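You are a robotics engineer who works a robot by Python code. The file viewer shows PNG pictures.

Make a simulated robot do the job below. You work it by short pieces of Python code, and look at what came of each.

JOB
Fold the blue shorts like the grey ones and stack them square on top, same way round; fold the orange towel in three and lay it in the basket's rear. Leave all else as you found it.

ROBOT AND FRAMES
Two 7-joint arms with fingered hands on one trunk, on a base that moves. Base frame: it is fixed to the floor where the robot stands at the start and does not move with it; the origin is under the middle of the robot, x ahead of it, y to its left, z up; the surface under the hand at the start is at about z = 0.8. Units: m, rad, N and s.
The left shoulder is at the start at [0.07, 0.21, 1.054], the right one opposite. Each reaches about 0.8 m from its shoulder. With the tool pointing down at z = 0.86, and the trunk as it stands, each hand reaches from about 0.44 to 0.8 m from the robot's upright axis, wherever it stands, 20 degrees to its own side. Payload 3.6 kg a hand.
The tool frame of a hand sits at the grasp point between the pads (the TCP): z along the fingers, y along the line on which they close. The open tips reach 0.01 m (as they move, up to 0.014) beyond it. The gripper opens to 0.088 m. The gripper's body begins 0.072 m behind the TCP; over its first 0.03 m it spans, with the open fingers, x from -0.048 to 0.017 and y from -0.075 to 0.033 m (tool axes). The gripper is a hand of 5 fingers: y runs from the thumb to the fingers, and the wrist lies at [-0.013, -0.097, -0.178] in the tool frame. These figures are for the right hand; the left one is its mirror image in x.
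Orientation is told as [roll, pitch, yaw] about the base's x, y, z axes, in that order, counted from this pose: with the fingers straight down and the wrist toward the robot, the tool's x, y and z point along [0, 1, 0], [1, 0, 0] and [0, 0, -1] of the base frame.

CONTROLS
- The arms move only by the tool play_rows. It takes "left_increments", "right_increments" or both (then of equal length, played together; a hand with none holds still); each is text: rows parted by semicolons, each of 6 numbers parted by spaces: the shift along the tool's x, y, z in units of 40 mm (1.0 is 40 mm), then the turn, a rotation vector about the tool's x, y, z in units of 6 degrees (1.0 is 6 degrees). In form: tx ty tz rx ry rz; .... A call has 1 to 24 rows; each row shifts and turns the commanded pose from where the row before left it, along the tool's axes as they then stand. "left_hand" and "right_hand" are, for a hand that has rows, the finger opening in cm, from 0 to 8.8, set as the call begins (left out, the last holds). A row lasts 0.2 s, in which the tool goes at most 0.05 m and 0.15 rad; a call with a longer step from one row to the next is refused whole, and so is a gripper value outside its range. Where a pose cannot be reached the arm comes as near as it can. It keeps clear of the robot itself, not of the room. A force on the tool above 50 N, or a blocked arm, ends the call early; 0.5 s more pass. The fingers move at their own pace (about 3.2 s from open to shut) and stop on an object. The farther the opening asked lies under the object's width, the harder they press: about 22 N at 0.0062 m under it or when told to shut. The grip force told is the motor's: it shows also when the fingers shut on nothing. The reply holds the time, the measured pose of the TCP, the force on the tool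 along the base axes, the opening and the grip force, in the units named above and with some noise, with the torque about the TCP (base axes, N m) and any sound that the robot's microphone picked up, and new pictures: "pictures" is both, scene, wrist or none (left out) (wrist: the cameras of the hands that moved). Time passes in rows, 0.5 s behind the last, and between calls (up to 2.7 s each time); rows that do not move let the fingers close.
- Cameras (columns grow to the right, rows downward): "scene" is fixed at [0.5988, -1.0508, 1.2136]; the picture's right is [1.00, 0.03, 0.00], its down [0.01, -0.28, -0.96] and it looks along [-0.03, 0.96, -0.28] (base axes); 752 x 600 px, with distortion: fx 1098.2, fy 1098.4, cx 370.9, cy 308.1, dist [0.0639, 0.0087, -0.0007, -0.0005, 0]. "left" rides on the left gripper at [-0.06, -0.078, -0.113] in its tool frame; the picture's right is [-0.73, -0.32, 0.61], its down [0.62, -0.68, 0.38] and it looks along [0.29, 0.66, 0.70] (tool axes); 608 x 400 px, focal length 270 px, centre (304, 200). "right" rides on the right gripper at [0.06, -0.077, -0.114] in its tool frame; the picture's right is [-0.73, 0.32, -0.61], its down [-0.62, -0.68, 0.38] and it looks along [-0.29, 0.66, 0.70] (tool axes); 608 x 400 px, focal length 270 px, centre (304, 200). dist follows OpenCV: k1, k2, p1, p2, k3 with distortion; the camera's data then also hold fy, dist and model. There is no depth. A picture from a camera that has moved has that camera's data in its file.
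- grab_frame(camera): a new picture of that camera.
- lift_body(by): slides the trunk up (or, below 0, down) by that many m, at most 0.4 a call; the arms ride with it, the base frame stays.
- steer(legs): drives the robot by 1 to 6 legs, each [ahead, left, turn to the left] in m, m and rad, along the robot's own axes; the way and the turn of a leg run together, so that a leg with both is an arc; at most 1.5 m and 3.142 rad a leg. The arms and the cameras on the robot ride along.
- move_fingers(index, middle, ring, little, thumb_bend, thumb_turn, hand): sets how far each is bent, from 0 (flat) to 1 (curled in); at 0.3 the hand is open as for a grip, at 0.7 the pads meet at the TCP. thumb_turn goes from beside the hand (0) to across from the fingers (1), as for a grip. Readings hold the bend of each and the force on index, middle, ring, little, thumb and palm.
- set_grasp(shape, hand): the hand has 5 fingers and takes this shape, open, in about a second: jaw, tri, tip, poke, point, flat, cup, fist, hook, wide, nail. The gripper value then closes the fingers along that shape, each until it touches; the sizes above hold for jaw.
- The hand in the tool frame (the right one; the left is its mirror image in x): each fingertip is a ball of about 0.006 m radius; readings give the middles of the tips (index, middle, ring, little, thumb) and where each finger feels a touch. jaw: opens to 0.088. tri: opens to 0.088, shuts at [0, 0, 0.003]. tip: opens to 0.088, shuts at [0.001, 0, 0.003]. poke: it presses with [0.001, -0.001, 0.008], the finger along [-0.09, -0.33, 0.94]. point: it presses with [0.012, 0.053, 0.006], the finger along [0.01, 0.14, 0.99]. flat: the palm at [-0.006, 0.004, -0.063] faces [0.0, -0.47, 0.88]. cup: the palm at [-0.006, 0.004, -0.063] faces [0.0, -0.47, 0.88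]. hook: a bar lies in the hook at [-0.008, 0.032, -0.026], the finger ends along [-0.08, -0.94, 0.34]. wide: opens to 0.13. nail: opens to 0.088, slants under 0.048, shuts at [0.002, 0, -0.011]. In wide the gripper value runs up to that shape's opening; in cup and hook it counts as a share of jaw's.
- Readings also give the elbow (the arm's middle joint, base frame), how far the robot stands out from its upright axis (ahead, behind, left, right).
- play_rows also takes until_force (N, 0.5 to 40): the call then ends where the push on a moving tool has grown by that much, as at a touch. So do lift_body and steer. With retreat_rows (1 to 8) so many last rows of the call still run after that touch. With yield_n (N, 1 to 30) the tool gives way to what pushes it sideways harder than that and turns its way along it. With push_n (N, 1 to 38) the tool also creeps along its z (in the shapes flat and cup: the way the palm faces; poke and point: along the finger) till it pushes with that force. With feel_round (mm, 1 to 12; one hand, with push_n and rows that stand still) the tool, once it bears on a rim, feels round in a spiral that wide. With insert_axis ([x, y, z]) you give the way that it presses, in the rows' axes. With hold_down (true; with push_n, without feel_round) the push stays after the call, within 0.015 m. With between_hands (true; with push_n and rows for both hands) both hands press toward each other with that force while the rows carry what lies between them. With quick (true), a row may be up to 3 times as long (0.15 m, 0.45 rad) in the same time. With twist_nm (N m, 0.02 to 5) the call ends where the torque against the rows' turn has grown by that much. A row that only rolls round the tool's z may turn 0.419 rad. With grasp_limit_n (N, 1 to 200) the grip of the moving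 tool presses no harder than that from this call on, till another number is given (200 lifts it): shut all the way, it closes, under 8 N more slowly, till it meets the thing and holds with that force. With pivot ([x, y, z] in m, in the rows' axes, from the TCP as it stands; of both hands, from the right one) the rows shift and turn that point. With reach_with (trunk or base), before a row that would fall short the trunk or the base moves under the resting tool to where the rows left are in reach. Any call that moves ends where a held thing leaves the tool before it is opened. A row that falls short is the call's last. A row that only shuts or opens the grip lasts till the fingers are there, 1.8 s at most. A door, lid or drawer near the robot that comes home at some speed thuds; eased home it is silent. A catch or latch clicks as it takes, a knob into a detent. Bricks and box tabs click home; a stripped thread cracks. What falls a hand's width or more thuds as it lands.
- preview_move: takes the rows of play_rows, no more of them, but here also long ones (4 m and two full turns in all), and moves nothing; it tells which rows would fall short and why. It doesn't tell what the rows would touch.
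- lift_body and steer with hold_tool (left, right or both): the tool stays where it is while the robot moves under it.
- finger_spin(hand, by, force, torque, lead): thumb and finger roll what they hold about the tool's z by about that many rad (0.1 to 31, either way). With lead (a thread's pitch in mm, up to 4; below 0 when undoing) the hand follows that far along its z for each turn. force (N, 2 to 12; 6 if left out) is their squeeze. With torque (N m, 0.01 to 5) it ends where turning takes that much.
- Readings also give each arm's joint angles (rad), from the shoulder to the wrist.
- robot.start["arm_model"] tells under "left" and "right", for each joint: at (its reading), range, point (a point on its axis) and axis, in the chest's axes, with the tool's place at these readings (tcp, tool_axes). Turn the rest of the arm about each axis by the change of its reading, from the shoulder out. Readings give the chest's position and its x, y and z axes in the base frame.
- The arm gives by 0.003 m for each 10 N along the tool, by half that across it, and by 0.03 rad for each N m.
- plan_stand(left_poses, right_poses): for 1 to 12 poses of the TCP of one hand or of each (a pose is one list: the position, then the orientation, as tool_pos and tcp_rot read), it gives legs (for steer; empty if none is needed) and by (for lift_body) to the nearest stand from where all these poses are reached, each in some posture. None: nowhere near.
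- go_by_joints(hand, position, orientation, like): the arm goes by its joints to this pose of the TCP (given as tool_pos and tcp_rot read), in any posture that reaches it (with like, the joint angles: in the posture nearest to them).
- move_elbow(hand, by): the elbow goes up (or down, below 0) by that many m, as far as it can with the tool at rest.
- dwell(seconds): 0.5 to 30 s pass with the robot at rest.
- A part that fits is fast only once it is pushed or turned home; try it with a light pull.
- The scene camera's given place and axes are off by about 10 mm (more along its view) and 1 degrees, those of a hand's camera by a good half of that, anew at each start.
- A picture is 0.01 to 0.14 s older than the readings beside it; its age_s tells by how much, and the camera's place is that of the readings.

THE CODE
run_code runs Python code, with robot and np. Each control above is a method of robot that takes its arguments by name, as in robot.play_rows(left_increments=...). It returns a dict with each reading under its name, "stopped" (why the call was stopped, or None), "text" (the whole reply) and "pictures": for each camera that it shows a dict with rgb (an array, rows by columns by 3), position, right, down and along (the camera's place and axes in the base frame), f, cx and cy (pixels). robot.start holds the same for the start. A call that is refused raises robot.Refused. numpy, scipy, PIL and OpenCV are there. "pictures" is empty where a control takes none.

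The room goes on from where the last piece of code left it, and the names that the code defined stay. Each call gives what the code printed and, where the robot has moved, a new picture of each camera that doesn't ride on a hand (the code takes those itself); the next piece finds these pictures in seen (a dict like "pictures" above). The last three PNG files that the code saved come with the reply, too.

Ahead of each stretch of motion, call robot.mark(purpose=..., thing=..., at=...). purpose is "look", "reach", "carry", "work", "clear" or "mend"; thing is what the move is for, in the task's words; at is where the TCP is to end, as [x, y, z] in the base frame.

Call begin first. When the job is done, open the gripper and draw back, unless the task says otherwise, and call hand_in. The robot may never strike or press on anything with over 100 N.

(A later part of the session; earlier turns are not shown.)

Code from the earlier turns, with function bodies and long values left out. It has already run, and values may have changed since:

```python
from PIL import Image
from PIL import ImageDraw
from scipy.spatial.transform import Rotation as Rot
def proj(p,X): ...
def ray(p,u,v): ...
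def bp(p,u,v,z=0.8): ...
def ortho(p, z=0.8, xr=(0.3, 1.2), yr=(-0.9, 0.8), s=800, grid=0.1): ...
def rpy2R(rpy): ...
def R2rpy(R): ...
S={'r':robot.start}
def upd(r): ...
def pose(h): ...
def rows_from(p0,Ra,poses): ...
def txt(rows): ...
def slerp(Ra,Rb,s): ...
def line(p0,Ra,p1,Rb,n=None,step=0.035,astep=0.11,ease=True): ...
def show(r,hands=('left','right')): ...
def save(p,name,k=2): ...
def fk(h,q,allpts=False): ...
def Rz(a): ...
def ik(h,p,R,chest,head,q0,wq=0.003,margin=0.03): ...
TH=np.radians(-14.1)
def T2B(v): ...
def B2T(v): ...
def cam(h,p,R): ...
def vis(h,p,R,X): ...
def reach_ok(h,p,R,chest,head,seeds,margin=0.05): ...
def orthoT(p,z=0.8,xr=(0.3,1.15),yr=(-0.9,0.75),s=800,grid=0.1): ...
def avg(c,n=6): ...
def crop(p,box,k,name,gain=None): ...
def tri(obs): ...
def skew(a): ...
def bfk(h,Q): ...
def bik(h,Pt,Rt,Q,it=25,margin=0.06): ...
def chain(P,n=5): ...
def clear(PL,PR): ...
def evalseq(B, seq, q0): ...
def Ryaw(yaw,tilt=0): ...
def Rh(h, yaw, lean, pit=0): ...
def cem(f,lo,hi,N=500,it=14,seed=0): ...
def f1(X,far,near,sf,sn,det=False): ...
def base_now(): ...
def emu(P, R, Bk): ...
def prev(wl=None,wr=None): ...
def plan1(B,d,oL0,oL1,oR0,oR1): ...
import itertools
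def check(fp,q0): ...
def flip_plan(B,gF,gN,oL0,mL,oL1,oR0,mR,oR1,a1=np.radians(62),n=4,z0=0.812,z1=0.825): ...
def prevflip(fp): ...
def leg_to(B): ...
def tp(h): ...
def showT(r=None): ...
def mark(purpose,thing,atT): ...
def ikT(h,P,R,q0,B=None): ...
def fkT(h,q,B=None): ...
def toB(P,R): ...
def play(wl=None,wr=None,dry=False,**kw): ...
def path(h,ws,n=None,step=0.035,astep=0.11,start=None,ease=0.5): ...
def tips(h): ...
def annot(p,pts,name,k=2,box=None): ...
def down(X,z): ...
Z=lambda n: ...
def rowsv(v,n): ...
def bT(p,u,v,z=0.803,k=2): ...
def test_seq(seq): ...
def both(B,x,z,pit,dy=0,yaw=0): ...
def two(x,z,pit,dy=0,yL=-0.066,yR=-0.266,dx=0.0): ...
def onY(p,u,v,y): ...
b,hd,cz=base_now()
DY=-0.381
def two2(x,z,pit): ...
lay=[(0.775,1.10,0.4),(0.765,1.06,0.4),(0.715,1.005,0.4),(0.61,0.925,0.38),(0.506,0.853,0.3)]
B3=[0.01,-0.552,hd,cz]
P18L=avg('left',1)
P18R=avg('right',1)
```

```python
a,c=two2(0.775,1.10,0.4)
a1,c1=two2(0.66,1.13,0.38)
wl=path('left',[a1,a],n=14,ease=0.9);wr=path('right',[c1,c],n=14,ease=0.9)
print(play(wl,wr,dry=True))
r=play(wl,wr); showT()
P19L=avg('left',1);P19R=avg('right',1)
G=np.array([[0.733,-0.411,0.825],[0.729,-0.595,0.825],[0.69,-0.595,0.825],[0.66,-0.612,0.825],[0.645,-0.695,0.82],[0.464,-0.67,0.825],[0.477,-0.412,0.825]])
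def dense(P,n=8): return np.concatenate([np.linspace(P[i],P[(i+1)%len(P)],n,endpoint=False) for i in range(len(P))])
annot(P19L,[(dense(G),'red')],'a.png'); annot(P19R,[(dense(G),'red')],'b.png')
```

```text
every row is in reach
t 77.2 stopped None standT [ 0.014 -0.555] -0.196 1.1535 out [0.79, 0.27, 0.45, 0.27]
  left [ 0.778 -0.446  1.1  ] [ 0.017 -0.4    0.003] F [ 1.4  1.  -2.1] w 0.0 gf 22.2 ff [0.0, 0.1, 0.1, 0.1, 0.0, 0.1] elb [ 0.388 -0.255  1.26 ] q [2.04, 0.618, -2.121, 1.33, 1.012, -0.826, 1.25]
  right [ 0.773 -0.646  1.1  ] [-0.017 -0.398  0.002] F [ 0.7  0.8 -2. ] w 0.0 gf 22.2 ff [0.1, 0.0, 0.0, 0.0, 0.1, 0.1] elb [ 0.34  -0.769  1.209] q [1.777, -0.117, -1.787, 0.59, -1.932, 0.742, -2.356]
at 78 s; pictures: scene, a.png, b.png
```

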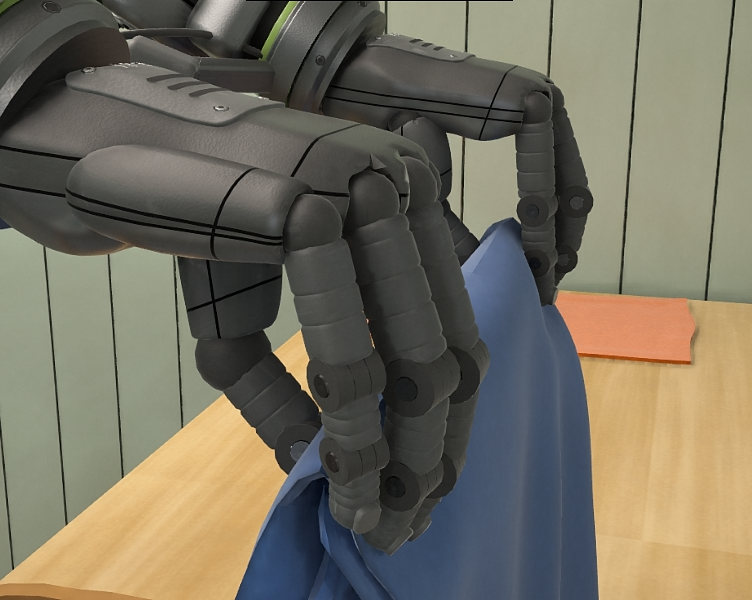

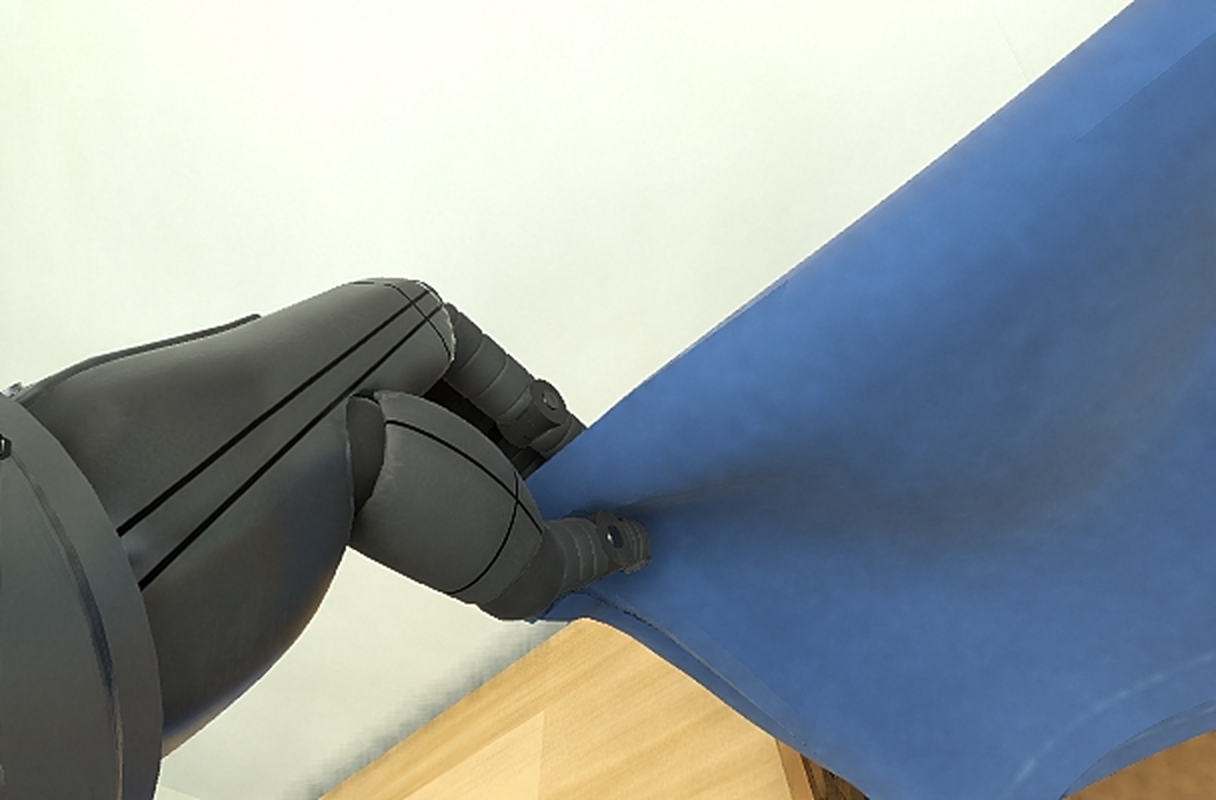

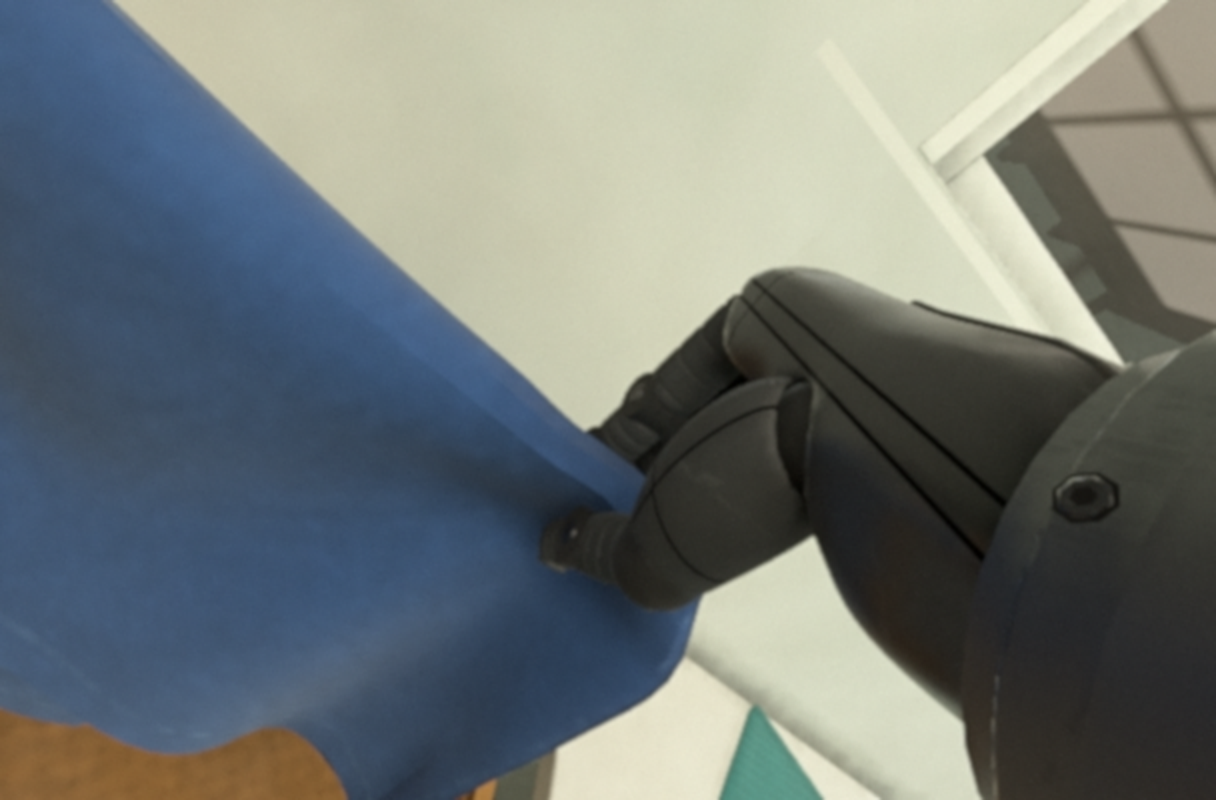

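```python
annot(P18R,[(dense(G),'red')],'a.png',k=4,box=(0,300,330,400))
rimL=np.array([[x,y,0.86] for x in np.arange(0.45,1.0,0.02) for y in (-0.36,-0.375)])
annot(P18L,[(dense(G),'red'),(rimL,'lime')],'b.png',k=4,box=(330,300,608,400))
PS=avg('scene',1); annot(PS,[(tips('left'),'red'),(tips('right'),'lime')],'c.png',k=1)
```

```text
at 78 s; pictures: a.png, b.png, c.png
```

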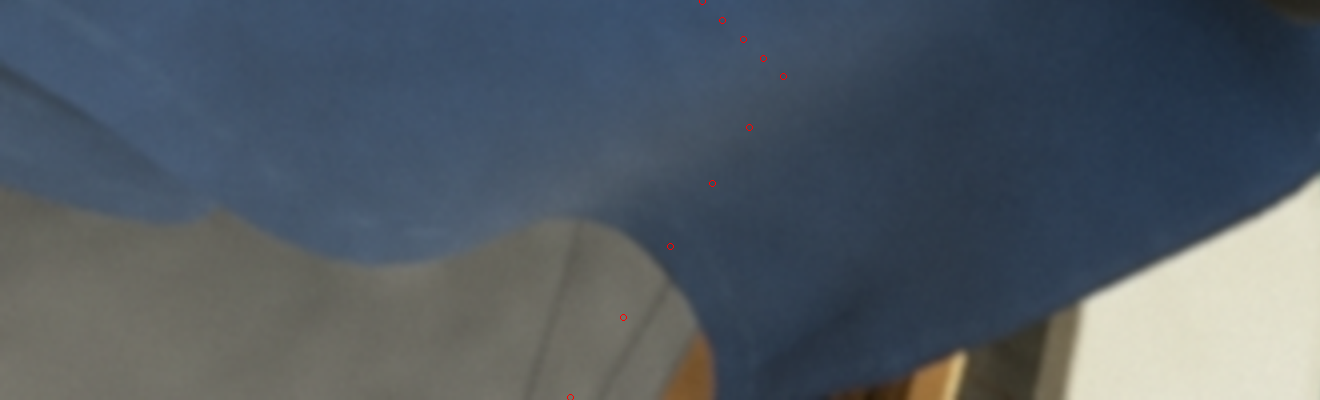

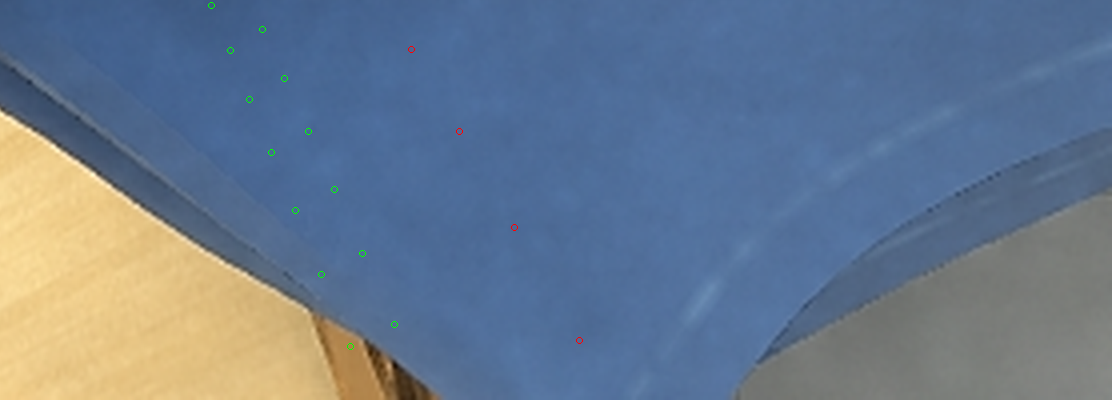

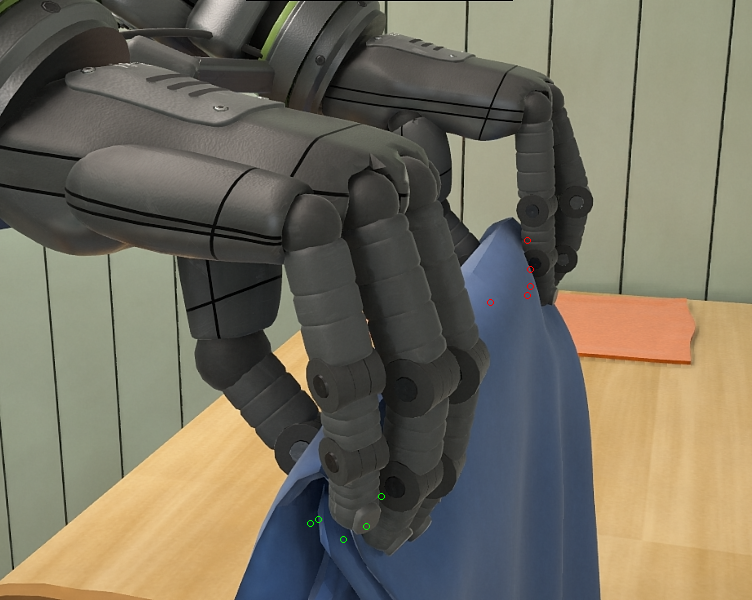

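```python
DY=-0.386
lay=[(0.768,1.062,0.4),(0.722,1.008,0.4),(0.615,0.928,0.38),(0.525,0.868,0.32)]
wl=path('left',[two2(*w)[0] for w in lay],n=20,ease=0.3);wr=path('right',[two2(*w)[1] for w in lay],n=20,ease=0.3)
print(play(wl,wr,dry=True))
mark('carry','blue shorts onto the grey ones',[0.506,-0.652,0.853])
r=play(wl,wr,until_force=None) if False else play(wl,wr); showT()
P20L=avg('left',1);P20R=avg('right',1)
annot(P20L,[(dense(G),'red')],'a.png'); annot(P20R,[(dense(G),'red')],'b.png')
```

```text
every row is in reach
t 83.3 stopped None standT [ 0.013 -0.555] -0.196 1.1507 out [0.55, 0.27, 0.51, 0.36]
  left [ 0.528 -0.452  0.869] [ 0.021 -0.321  0.   ] F [ 1.1  0.5 -1.2] w 0.0 gf 22.0 ff [0.1, 0.0, 0.0, 0.0, 0.0, 0.1] elb [ 0.373 -0.188  1.151] q [1.653, 0.876, -2.222, 2.271, 0.223, -1.395, 2.004]
  right [ 0.523 -0.652  0.868] [-0.026 -0.321 -0.005] F [ 1.   1.1 -0.5] w 0.0 gf 22.0 ff [0.0, 0.0, 0.0, 0.1, 0.0, 0.0] elb [ 0.309 -0.918  1.129] q [1.539, 0.374, -2.018, 1.958, -2.82, 1.265, -1.306]
at 83 s; pictures: scene, a.png, b.png
```

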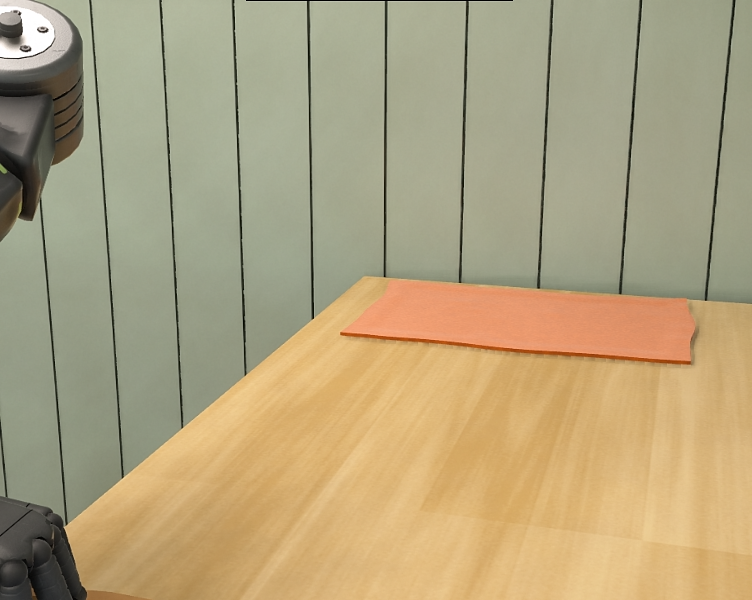

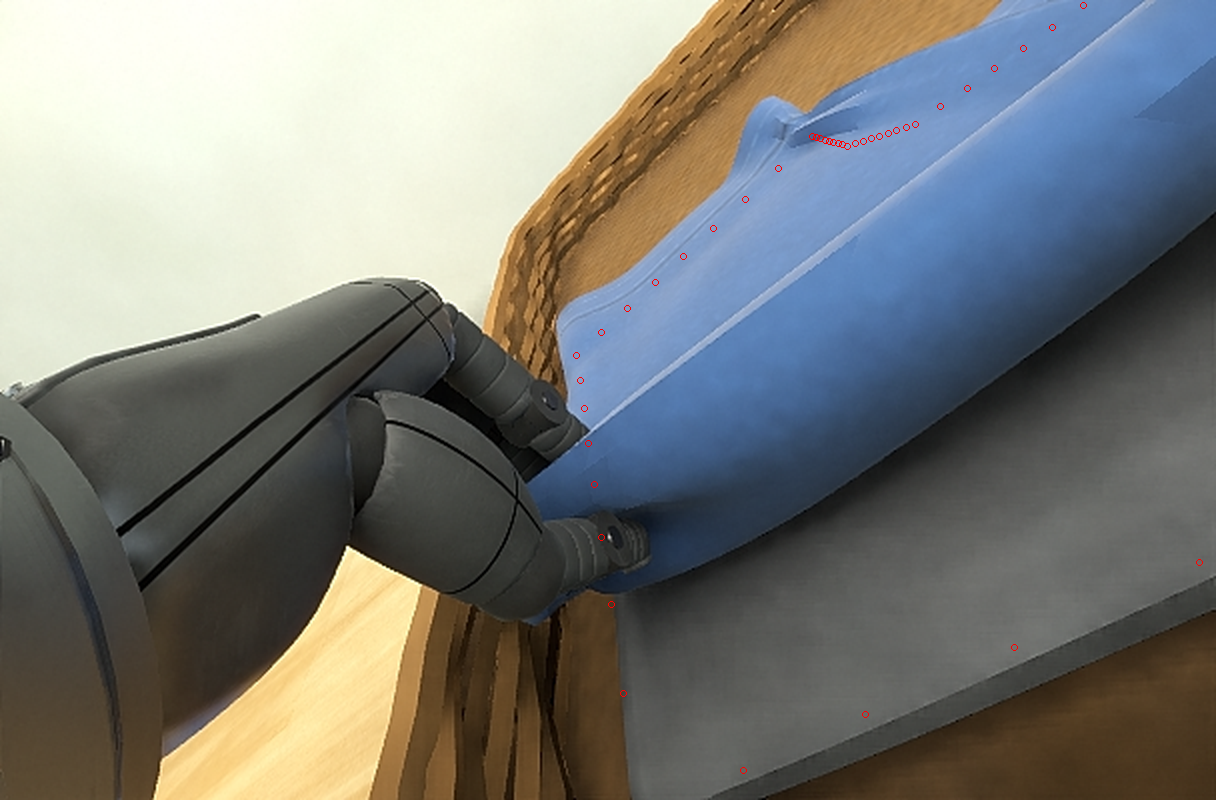

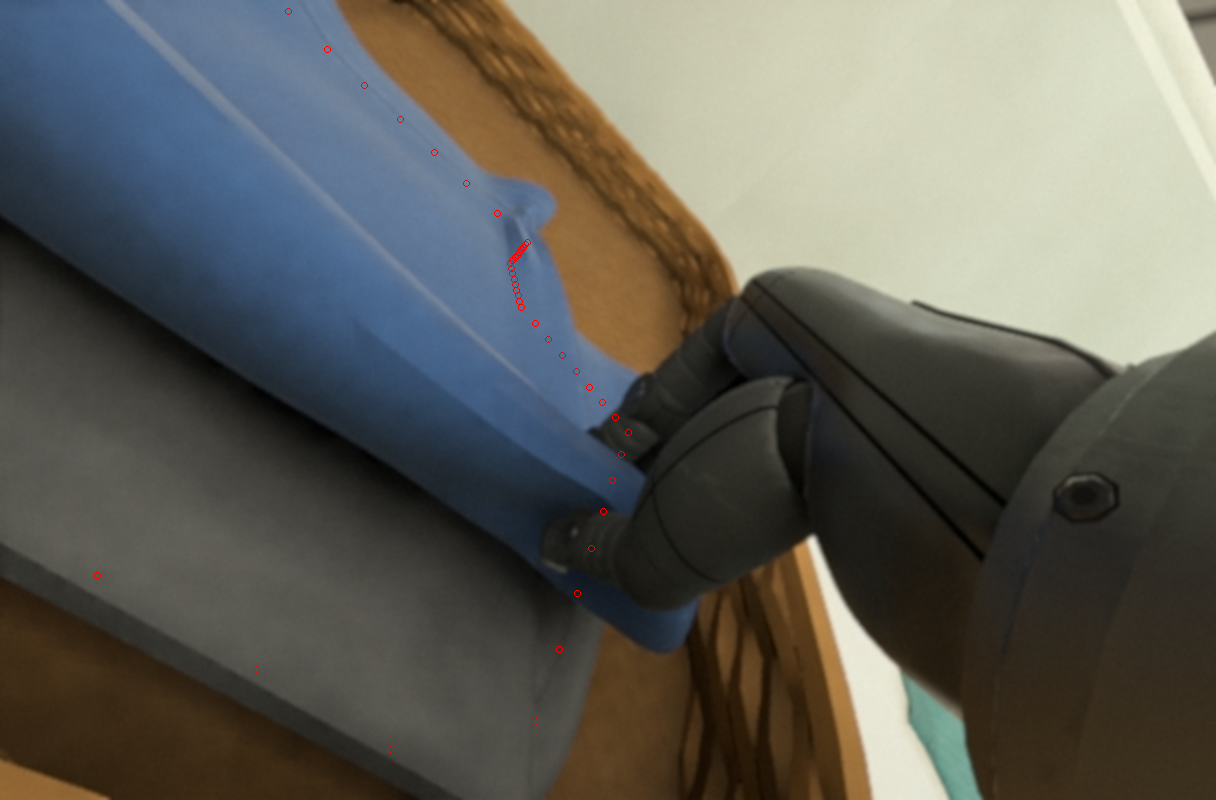

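```python
X,e=tri([(P20L,775/2,98/2),(P20R,548/2,195/2)]);print('waist R corner',B2T(X),e)
X,e=tri([(P20L,792/2,131/2),(P20R,510/2,217/2)]);print('waist seam R',B2T(X),e)
X,e=tri([(P20L,735/2,172/2),(P20R,483/2,175/2)]);print('waist edge',B2T(X),e)
for z in [0.83,0.84,0.85]:
    print(z,'waist L',bT(P20L,562,312,z),'waist mid',bT(P20L,680,225,z),bT(P20R,400,90,z),'left edge',bT(P20L,572,400,z),'hem',bT(P20R,610,360,z))
for z in [0.82,0.825,0.83]:
    print(z,'grey front',bT(P20L,712,797,z),bT(P20L,1210,578,z),bT(P20R,2,543,z),bT(P20R,465,797,z),'left',bT(P20L,620,650,z),'right',bT(P20R,590,670,z))
```

```text
waist R corner [ 0.715 -0.587  0.859] [array([0.1, 0.1]), array([ 0.1, -0.1])]
waist seam R [ 0.694 -0.58   0.845] [array([1.8, 2.1]), array([ 1.7, -2. ])]
waist edge [ 0.73  -0.554  0.838] [array([1.3, 1.5]), array([ 1.3, -1.5])]
0.83 waist L [ 0.802 -0.407  0.83 ] waist mid [ 0.759 -0.513  0.83 ] [ 0.75 -0.49  0.83] left edge [ 0.675 -0.408  0.83 ] hem [ 0.675 -0.668  0.83 ]
0.84 waist L [ 0.771 -0.416  0.84 ] waist mid [ 0.731 -0.513  0.84 ] [ 0.722 -0.498  0.84 ] left edge [ 0.654 -0.417  0.84 ] hem [ 0.653 -0.661  0.84 ]
0.85 waist L [ 0.739 -0.425  0.85 ] waist mid [ 0.703 -0.513  0.85 ] [ 0.694 -0.507  0.85 ] left edge [ 0.633 -0.426  0.85 ] hem [ 0.631 -0.655  0.85 ]
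0.82 grey front [ 0.476 -0.431  0.82 ] [ 0.47  -0.541  0.82 ] [ 0.469 -0.558  0.82 ] [ 0.466 -0.661  0.82 ] left [ 0.526 -0.409  0.82 ] right [ 0.512 -0.693  0.82 ]
0.825 grey front [ 0.473 -0.434  0.825] [ 0.468 -0.54   0.825] [ 0.466 -0.56   0.825] [ 0.464 -0.658  0.825] left [ 0.522 -0.413  0.825] right [ 0.508 -0.689  0.825]
0.83 grey front [ 0.471 -0.437  0.83 ] [ 0.466 -0.539  0.83 ] [ 0.464 -0.561  0.83 ] [ 0.462 -0.656  0.83 ] left [ 0.518 -0.417  0.83 ] right [ 0.504 -0.684  0.83 ]
at 83 s; pictures: none, as the robot has not moved
```

```python
a,c=two2(0.502,0.852,0.3)
r=play(path('left',[a],n=5),path('right',[c],n=5),until_force=5); showT()
mark('clear','blue shorts',[0.51,-0.652,0.99])
pl,Rl=tp('left');pr,Rr=tp('right')
wl=line(pl,Rl,pl+[-0.003,0,0.006],Rl,n=7,ease=False); wr=line(pr,Rr,pr+[-0.003,0,0.006],Rr,n=7,ease=False)
a,c=two2(0.505,0.90,0.25); a2,c2=two2(0.53,1.0,0.15)
wl+=path('left',[a,a2],n=9,start=wl[-1]); wr+=path('right',[c,c2],n=9,start=wr[-1])
print(play(wl,wr,dry=True))
r=play(wl,wr,left_hand=4.5,right_hand=4.5); showT()
P21L=avg('left',1);P21R=avg('right',2)
annot(P21L,[(dense(G),'red')],'a.png'); annot(P21R,[(dense(G),'red')],'b.png')
```

```text
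t 85.1 stopped None standT [ 0.013 -0.555] -0.196 1.1533 out [0.53, 0.27, 0.49, 0.37]
  left [ 0.506 -0.452  0.852] [ 0.023 -0.302 -0.002] F [ 2.6 -0.6 -0.1] w 0.0 gf 21.8 ff [0.1, 0.1, 0.0, 0.0, 0.1, 0.0] elb [ 0.383 -0.205  1.163] q [1.703, 0.799, -2.37, 2.302, 0.199, -1.419, 2.145]
  right [ 0.5   -0.653  0.852] [-0.016 -0.302  0.   ] F [2.8 1.2 0.8] w 0.0 gf 22.0 ff [0.0, 0.0, 0.0, 0.1, 0.0, 0.1] elb [ 0.307 -0.92   1.127] q [1.527, 0.379, -2.072, 2.012, -2.859, 1.285, -1.243]
every row is in reach
t 89.6 stopped None standT [ 0.013 -0.555] -0.196 1.1533 out [0.58, 0.27, 0.51, 0.37]
  left [ 0.533 -0.452  1.   ] [ 0.014 -0.147 -0.002] F [ 0.4 -0.4 -0.1] w 0.045 gf 0.1 ff [0.0, 0.0, 0.1, 0.1, 0.0, 0.1] elb [ 0.338 -0.177  1.265] q [2.218, 0.892, -2.274, 2.292, 0.911, -1.215, 1.737]
  right [ 0.527 -0.652  1.   ] [-0.023 -0.154  0.002] F [ 0.2 -0.4 -0.9] w 0.0449 gf 0.1 ff [0.0, 0.1, 0.1, 0.0, 0.1, 0.0] elb [ 0.293 -0.921  1.241] q [1.908, 0.4, -1.908, 1.963, -2.203, 1.176, -1.56]
at 90 s; pictures: scene, a.png, b.png
```

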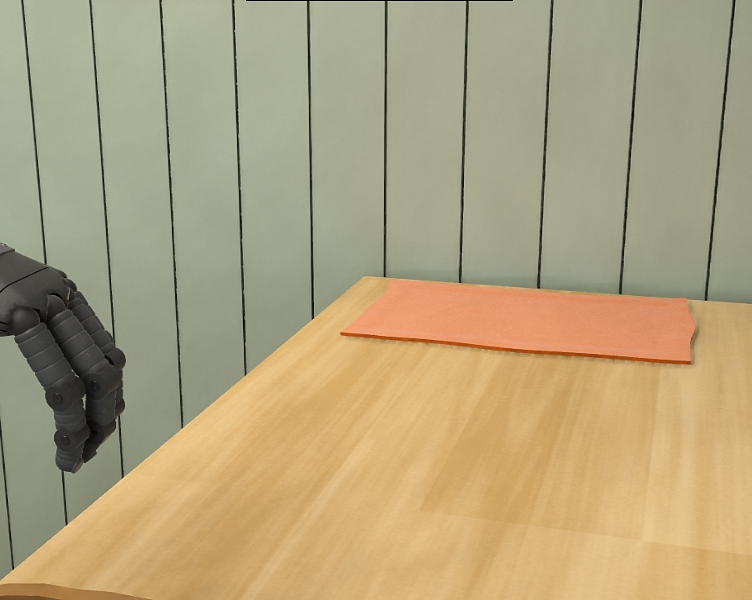

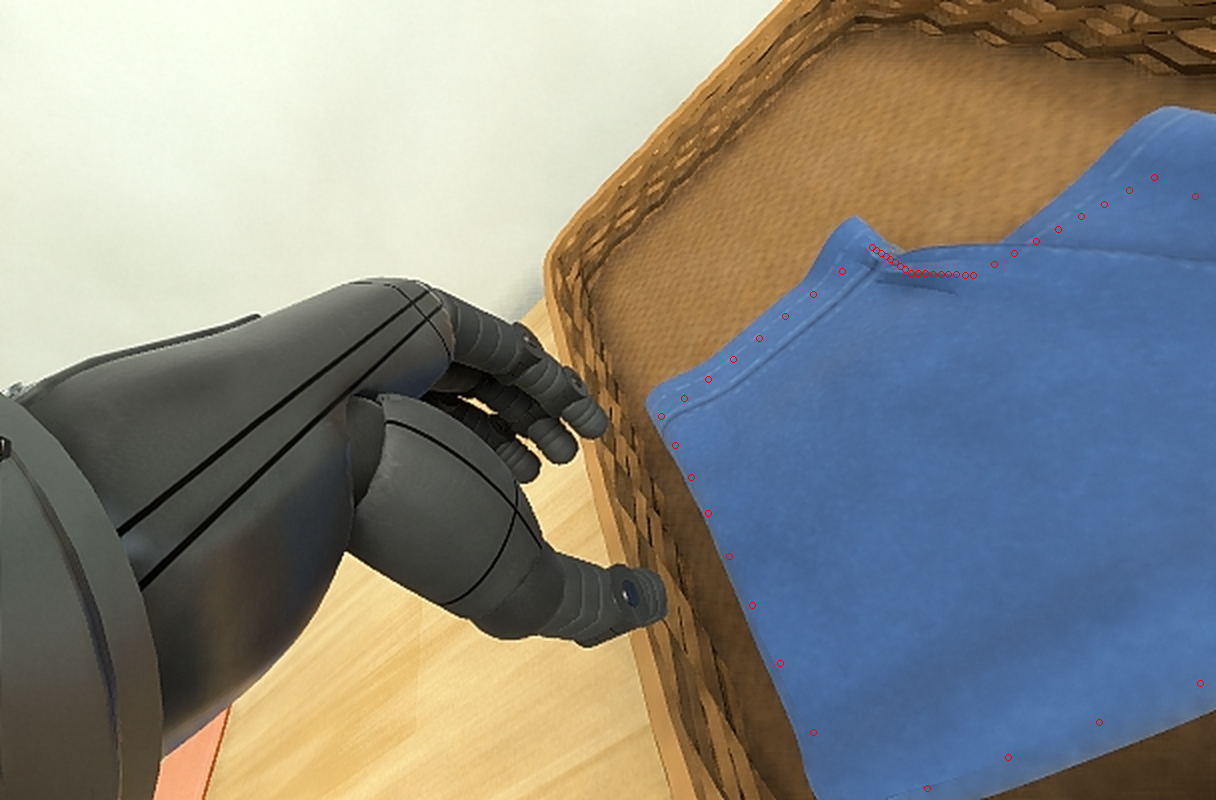

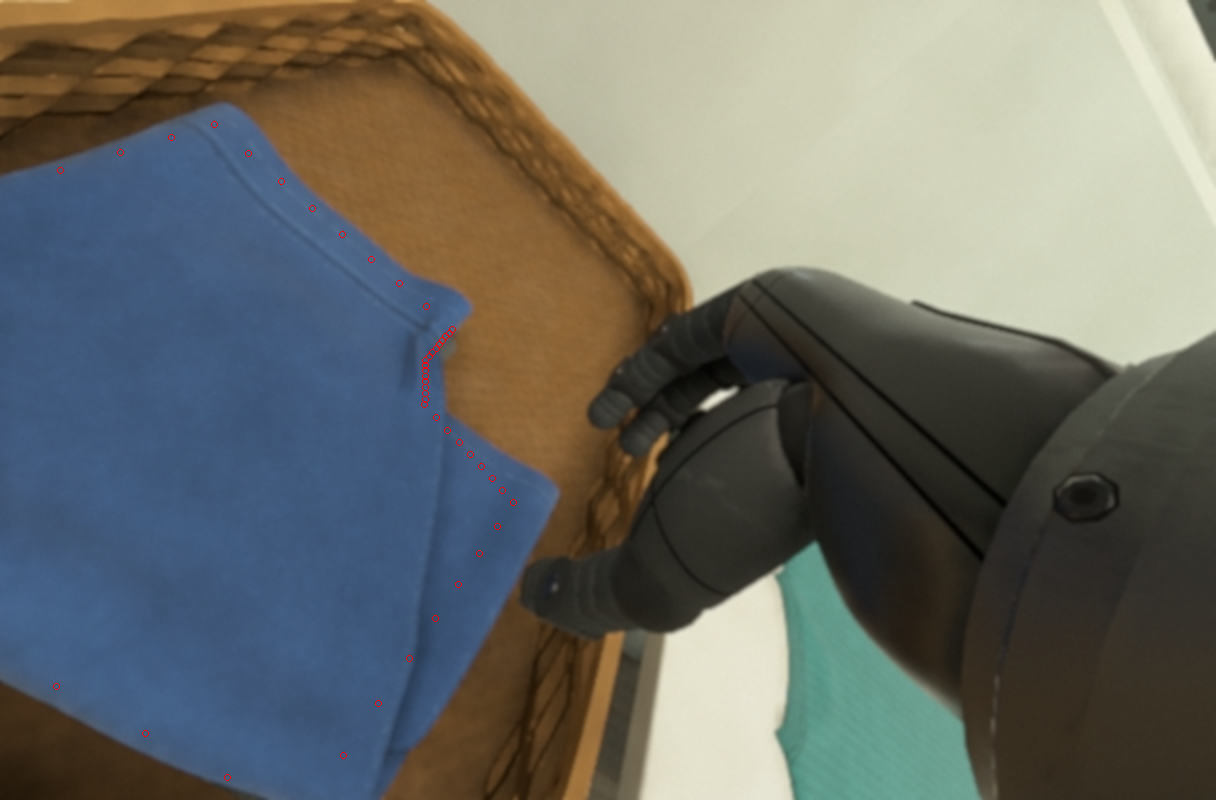

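```python
def orthoA(p,z,name,pts=None,xr=(0.4,1.05),yr=(-0.8,-0.3),s=1500):
    im=orthoT(p,z,xr,yr,s,0.05); d=ImageDraw.Draw(im)
    if pts is not None: d.line([((yr[1]-y)*s,(xr[1]-x)*s) for x,y,_ in list(pts)+[pts[0]]],fill='red')
    if name: im.save(name)
    return im
a=orthoA(P21L,0.84,None,G);b_=orthoA(P21R,0.84,None,G)
im=Image.new('RGB',(a.width*2,a.height));im.paste(a,(0,0));im.paste(b_,(a.width,0));im.save('a.png')
for n,l,r_ in [('waistR',(855,217),(470,305)),('waistL',(650,398),(228,104)),('hemR',(1165,106),(558,492)),('basket floor rear L',(610,370),(405,62)),('basket floor rear R',(865,32),(655,305))]:
    X,e=tri([(P21L,l[0]/2,l[1]/2),(P21R,r_[0]/2,r_[1]/2)]);print(n,B2T(X),e)
a=orthoA(P21L,0.808,None,G);b_=orthoA(P21R,0.808,None,G)
im=Image.new('RGB',(a.width*2,a.height));im.paste(a,(0,0));im.paste(b_,(a.width,0));im.save('b.png')
```

```text
waistR [ 0.724 -0.594  0.858] [array([0.1, 0.2]), array([ 0.1, -0.2])]
waistL [ 0.727 -0.419  0.85 ] [array([0.3, 0.4]), array([ 0.5, -0.5])]
hemR [ 0.655 -0.712  0.844] [array([0.3, 0.2]), array([ 0.1, -0.2])]
basket floor rear L [ 0.543 -0.515  1.035] [array([ 46.9, -66.1]), array([-92.3, -67.7])]
basket floor rear R [ 0.931 -0.732  0.841] [array([-1.5, -5.4]), array([-3.6,  2. ])]
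at 90 s; pictures: a.png, b.png
```

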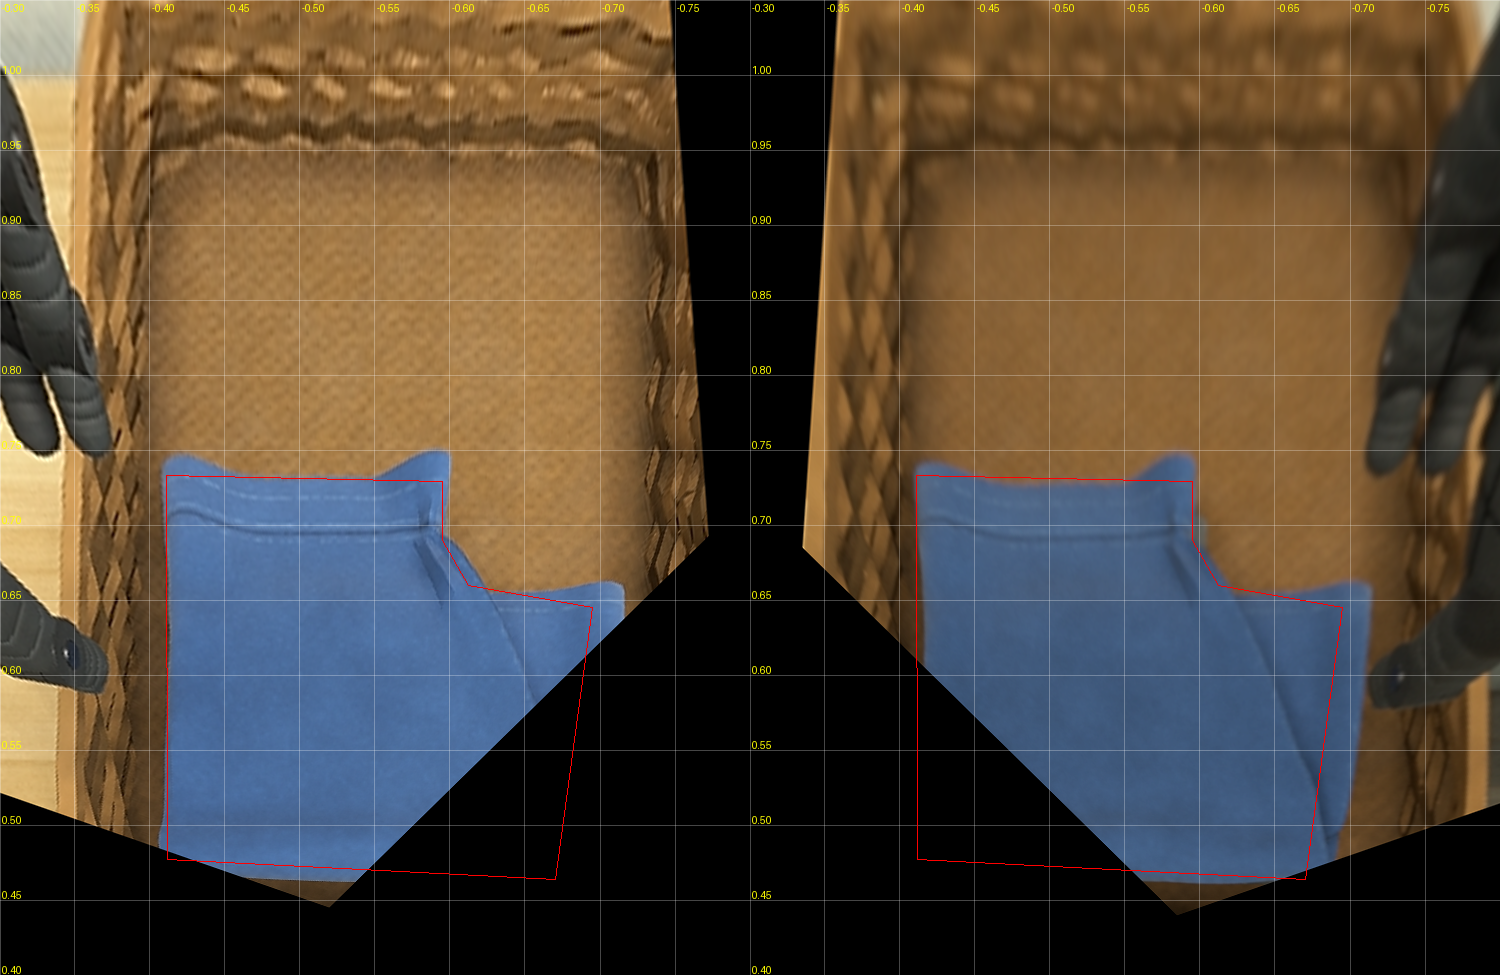

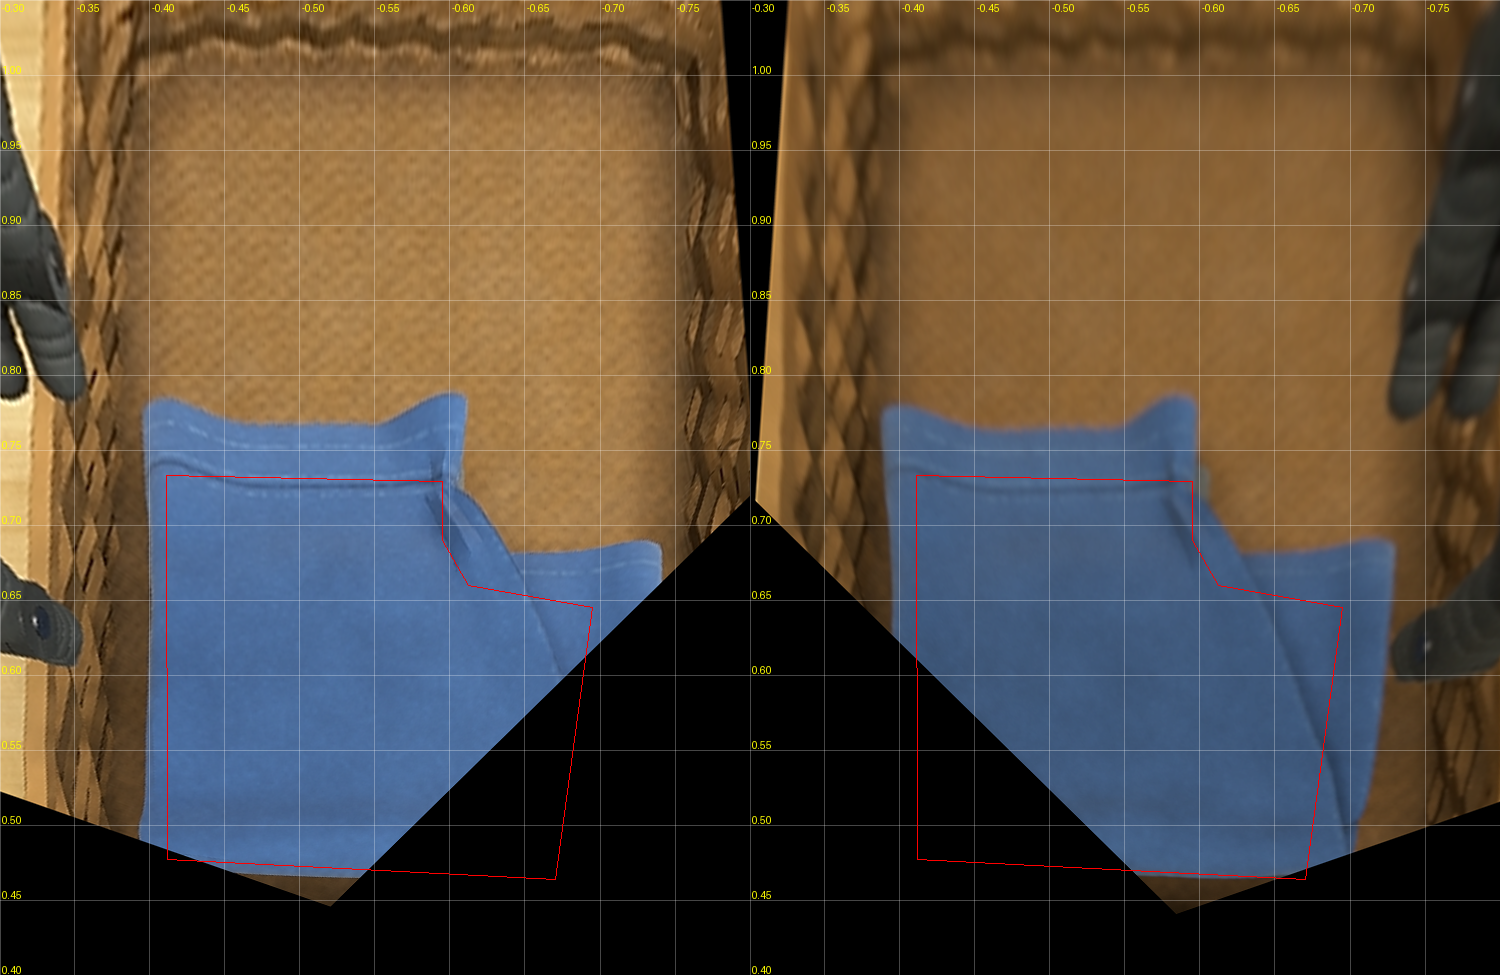

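```python
qLn=np.array(S['r']['left_joint angles']);qRn=np.array(S['r']['right_joint angles'])
def worst_elbow(W):
    # W: N x 5 x 3 (shoulder, elbow, wrist...) in table frame -> largest y on the elbow circle
    s,e,w=W[:,0],W[:,1],W[:,2]; u=(w-s)/np.linalg.norm(w-s,axis=1)[:,None]
    c=s+u*((e-s)*u).sum(1)[:,None]; rad=np.linalg.norm(e-c,axis=1)
    return c[:,1]+rad*np.sqrt(1-u[:,1]**2)
def evalT(B,seq,q0,margin=0.06):
    N=len(B);Q={h:np.tile(q0[h],(N,1)) for h in q0}; err=np.zeros(N); cl=np.full(N,9.); ye=np.full(N,-9.);yw=ye.copy(); out=[]
    C=Rot.from_euler('z',B[:,2:3]).as_matrix(); o=np.c_[B[:,:2],B[:,3]]
    for k,T in enumerate(seq):
        W={}
        for h,(P,R) in T.items():
            Q[h],e,W[h]=bik(h,np.einsum('nji,nj->ni',C,P-o),C.transpose(0,2,1)@R,Q[h],it=35 if k==0 else 20,margin=margin); err=np.maximum(err,e)
        Wl=np.einsum('nij,nkj->nki',C,W['left'])+o[:,None]
        ye=np.maximum(ye,worst_elbow(Wl)); yw=np.maximum(yw,Wl[:,2:4,1].max(1)); cl=np.minimum(cl,clear(W['left'],W['right']))
        out.append({h:Q[h].copy() for h in Q})
    return err,cl,ye,yw,out
YL,YR=0.602,0.424
def ft(X,way,det=False):
    N=len(X); seq=[{'left':(np.tile([x,YL,z],(N,1)),Rh('left',X[:,4],0.03,p)),'right':(np.tile([x,YR,z],(N,1)),Rh('right',X[:,5],0.03,p))} for x,z,p in way]
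    err,cl,ye,yw,out=evalT(X[:,:4],seq,{'left':qLn,'right':qRn})
    legd=np.hypot(X[:,0]-0.42,X[:,1]-0.62)
    c=60*err+20*np.maximum(0.15-cl,0)+30*np.maximum(ye-0.63,0)+X[:,4]**2+X[:,5]**2+20*np.maximum(0.38-legd,0)
    return (err,cl,ye,yw,out) if det else c
wayA=[(0.46,0.81,0),(0.58,0.93,0.1),(0.70,0.83,0)]
wayB=[(0.845,0.81,0),(0.72,0.94,0.1),(0.61,0.84,0.2),(0.65,0.815,0)]
for nm,way in [('near',wayA),('far',wayB),('both',wayA+wayB)]:
  for czr in [(1.152,1.154),(1.05,1.35)]:
    bb=cem(lambda X:ft(X,way),[-0.2,0.0,-0.4,czr[0],-0.5,-0.3],[0.26,0.38,0.9,czr[1],0.7,0.9],N=300,it=12)
    d=ft(bb[1][None],way,det=True); print(nm,round(bb[0],2),bb[1],d[:4])
```

```text
near 0.0 [ 0.26   0.131  0.9    1.154 -0.001  0.   ] (array([0.]), array([0.178]), array([0.622]), array([0.611]))
near 0.0 [ 0.26   0.129  0.9    1.111 -0.    -0.   ] (array([0.]), array([0.178]), array([0.618]), array([0.611]))
far 0.18 [0.26  0.103 0.387 1.152 0.059 0.417] (array([0.]), array([0.178]), array([0.63]), array([0.607]))
far 0.07 [0.257 0.102 0.449 1.053 0.024 0.264] (array([0.]), array([0.178]), array([0.626]), array([0.609]))
both 0.8 [0.252 0.102 0.373 1.153 0.171 0.878] (array([0.]), array([0.178]), array([0.63]), array([0.6]))
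both 0.56 [0.254 0.104 0.49  1.05  0.222 0.703] (array([0.]), array([0.178]), array([0.629]), array([0.596]))
at 90 s; pictures: none, as the robot has not moved
```

```python
b,hd,cz=base_now()
def cand(B,way,yl,yr,prevw=True):
    X=np.array([[*B,cz,yl,yr]]); d=ft(X,way,det=True)
    s=f'{B} {yl} {yr} err {d[0][0]:.3f} cl {d[1][0]:.2f} elb {d[2][0]:.3f}'
    if prevw and d[0][0]<0.01 and d[2][0]<0.65:
        Bk=np.r_[B,cz]; w2=[(way[0][0],0.95,0)]+list(way)
        print(s,[t[:100] for t in test_seq([(Bk,[x,YL,z],Rh('left',yl,0.03,p)[0],[x,YR,z],Rh('right',yr,0.03,p)[0]) for x,z,p in w2])])
for B in itertools.product([0.05,0.12,0.19,0.26],[0.08,0.13,0.18],[0.2,0.45,0.7,0.9]):
    cand(list(B),wayA,0.0,0.15)
print('far')
for B in itertools.product([0.22,0.26,0.29],[0.07,0.11,0.15],[0.25,0.4,0.55,0.7]):
    cand(list(B),wayB,0.05,0.3)
```

```text
[0.19, 0.08, 0.7] 0.0 0.15 err 0.010 cl 0.17 elb 0.591 ['left : row 4 (row 4: the arm is stretched; short by 0.011 m and 0.0 rad; the last pose is in reach w']
[0.19, 0.13, 0.7] 0.0 0.15 err 0.000 cl 0.18 elb 0.641 ['every row is in reach']
[0.26, 0.08, 0.9] 0.0 0.15 err 0.001 cl 0.18 elb 0.571 ['every row is in reach']
[0.26, 0.13, 0.9] 0.0 0.15 err 0.000 cl 0.18 elb 0.621 ['every row is in reach']
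far
[0.26, 0.11, 0.4] 0.05 0.3 err 0.008 cl 0.18 elb 0.637 ['every row is in reach']
[0.29, 0.11, 0.55] 0.05 0.3 err 0.006 cl 0.18 elb 0.632 ['left : row 2 (row 2: the arm is stretched; short by 0.011 m and 0.0 rad; another posture of the arm ']
at 90 s; pictures: scene
```

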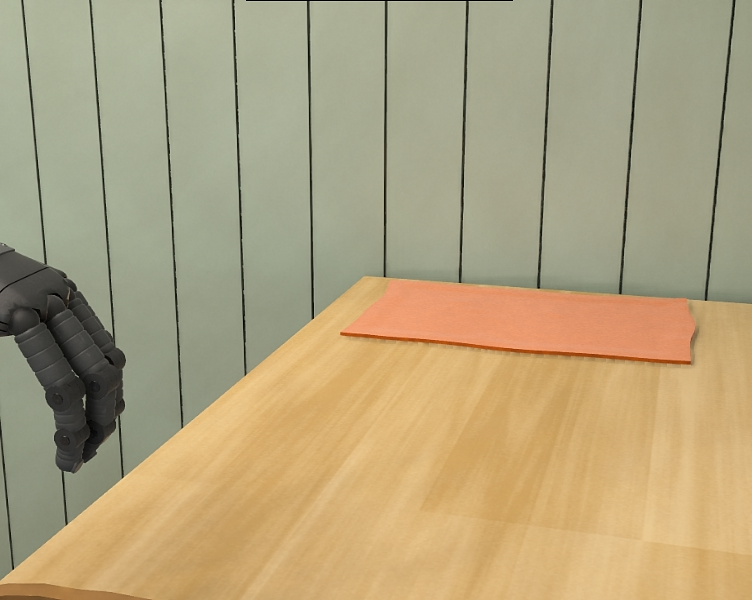

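```python
BA=np.array([0.24,0.10,0.82,cz]); yrA=0.12
wayA=[(0.458,0.81,0),(0.58,0.91,0.0),(0.68,0.83,0)]
cand(list(BA[:3]),wayA,0.0,yrA)
hL=(np.array([0.458,YL-0.005,0.93]),Rh('left',0,0.03,0.02)[0]); hR=(np.array([0.458,YR-0.005,0.93]),Rh('right',yrA,0.03,0.02)[0])
def rel_now(P,R,B):
    p,Rb=emu(P,R,B); return B2T(p),Rz(-TH)@Rb
wl=path('left',[rel_now(*hL,BA)],n=11);wr=path('right',[rel_now(*hR,BA)],n=11)
print(wl[-1][0],wr[-1][0],play(wl,wr,dry=True))
def sweep(leg,pts):
    b,hd,cz=base_now(); out=[]
    for s in np.linspace(0,1,11):
        th=leg[2]*s; d=np.array(leg[:2])*s
        if abs(th)>1e-6: d=np.array([[np.sin(th),-(1-np.cos(th))],[1-np.cos(th),np.sin(th)]])/th@d
        c=np.r_[b,0]+Rz(hd)@np.r_[d,0]
        out.append([c[:2]]+[(c+Rz(th)@(p-np.r_[b,0]))[:2] for p in pts])
    return np.array(out).reshape(11,-1)
print(leg_to(BA)); print(sweep(leg_to(BA),[wl[-1][0],wr[-1][0],B2T(S['r']['left_elbow'])]))
```

```text
[np.float64(0.24), np.float64(0.1), np.float64(0.82)] 0.0 0.12 err 0.002 cl 0.18 elb 0.600 ['every row is in reach']
[ 0.55  -0.478  0.93 ] [ 0.399 -0.572  0.93 ] every row is in reach
[0.4359467189767456, 0.577908545957235, 1.0161781571278263]
[[ 0.013 -0.555  0.55  -0.478  0.399 -0.572  0.338 -0.177]
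 [ 0.064 -0.504  0.591 -0.373  0.45  -0.482  0.35  -0.095]
 [ 0.11  -0.448  0.621 -0.265  0.492 -0.387  0.353 -0.012]
 [ 0.15  -0.388  0.64  -0.154  0.524 -0.289  0.348  0.07 ]
 [ 0.184 -0.324  0.647 -0.041  0.545 -0.187  0.334  0.152]
 [ 0.211 -0.257  0.644  0.071  0.557 -0.084  0.312  0.232]
 [ 0.232 -0.187  0.628  0.183  0.558  0.019  0.282  0.309]
 [ 0.245 -0.116  0.602  0.292  0.548  0.123  0.245  0.383]
 [ 0.25  -0.044  0.564  0.399  0.528  0.224  0.2    0.452]
 [ 0.249  0.028  0.516  0.501  0.498  0.323  0.148  0.517]
 [ 0.24   0.1    0.458  0.597  0.458  0.419  0.09   0.576]]
at 90 s; pictures: scene
```

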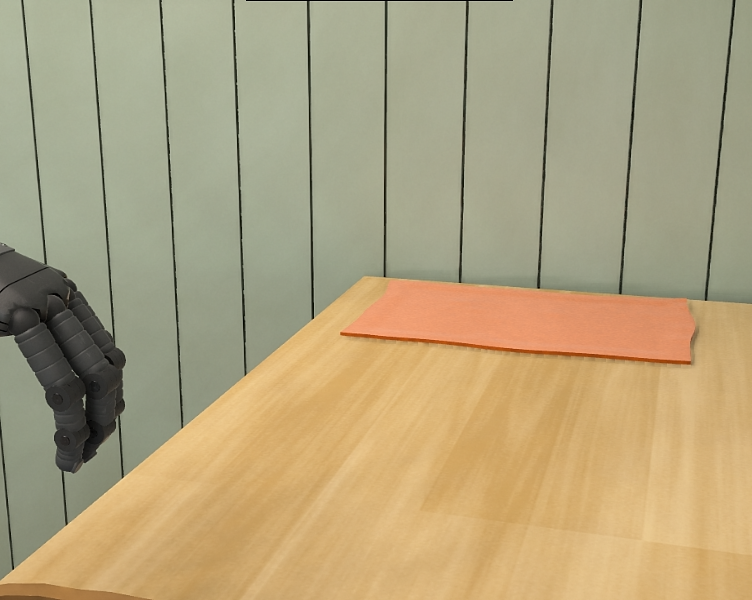

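```python
mark('reach','orange towel, near edge',[0.458,0.42,0.81])
r=play(wl,wr); showT()
r=upd(robot.steer(legs=[leg_to(BA)])); showT()
P22L=avg('left',1);P22R=avg('right',2)
annot(P22L,[(down(tips('left'),0.803),'lime')],'a.png'); annot(P22R,[(down(tips('right'),0.803),'lime')],'b.png')
a=orthoA(P22L,0.804,None,None,xr=(0.35,0.95),yr=(0.3,0.75));b_=orthoA(P22R,0.804,None,None,xr=(0.35,0.95),yr=(0.3,0.75))
im=Image.new('RGB',(a.width*2,a.height));im.paste(a,(0,0));im.paste(b_,(a.width,0));im.save('c.png')
```

```text
t 92.5 stopped None standT [ 0.013 -0.554] -0.196 1.1533 out [0.57, 0.27, 0.53, 0.27]
  left [ 0.55  -0.478  0.93 ] [ 0.031 -0.019 -1.014] F [ 1.   0.  -0.1] w 0.045 gf 0.1 ff [0.0, 0.0, 0.1, 0.1, 0.0, 0.0] elb [ 0.346 -0.158  1.197] q [1.885, 0.998, -2.114, 1.946, 1.499, -0.593, 0.147]
  right [ 0.398 -0.572  0.931] [-0.03  -0.019 -0.895] F [ 0.4 -0.4  0.6] w 0.0448 gf 0.0 ff [0.0, 0.0, 0.0, 0.0, 0.0, 0.0] elb [ 0.305 -0.723  1.295] q [2.131, -0.258, -2.105, 1.869, -1.478, 1.412, -0.489]
t 96.5 stopped None standT [0.233 0.105] 0.824 1.1533 out [0.57, 0.27, 0.53, 0.28]
  left [0.449 0.603 0.931] [ 0.033 -0.019  0.005] F [ 0.2  0.9 -0.3] w 0.045 gf 0.0 ff [0.1, 0.1, 0.1, 0.0, 0.0, 0.0] elb [0.07  0.597 1.197] q [1.885, 1.0, -2.114, 1.948, 1.499, -0.595, 0.147]
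  right [0.45  0.424 0.931] [-0.028 -0.019  0.126] F [0.1 1.4 0.4] w 0.0448 gf 0.0 ff [0.1, 0.0, 0.1, 0.1, 0.0, 0.1] elb [0.531 0.267 1.295] q [2.131, -0.257, -2.105, 1.873, -1.48, 1.412, -0.489]
at 97 s; pictures: scene, a.png, b.png, c.png
```

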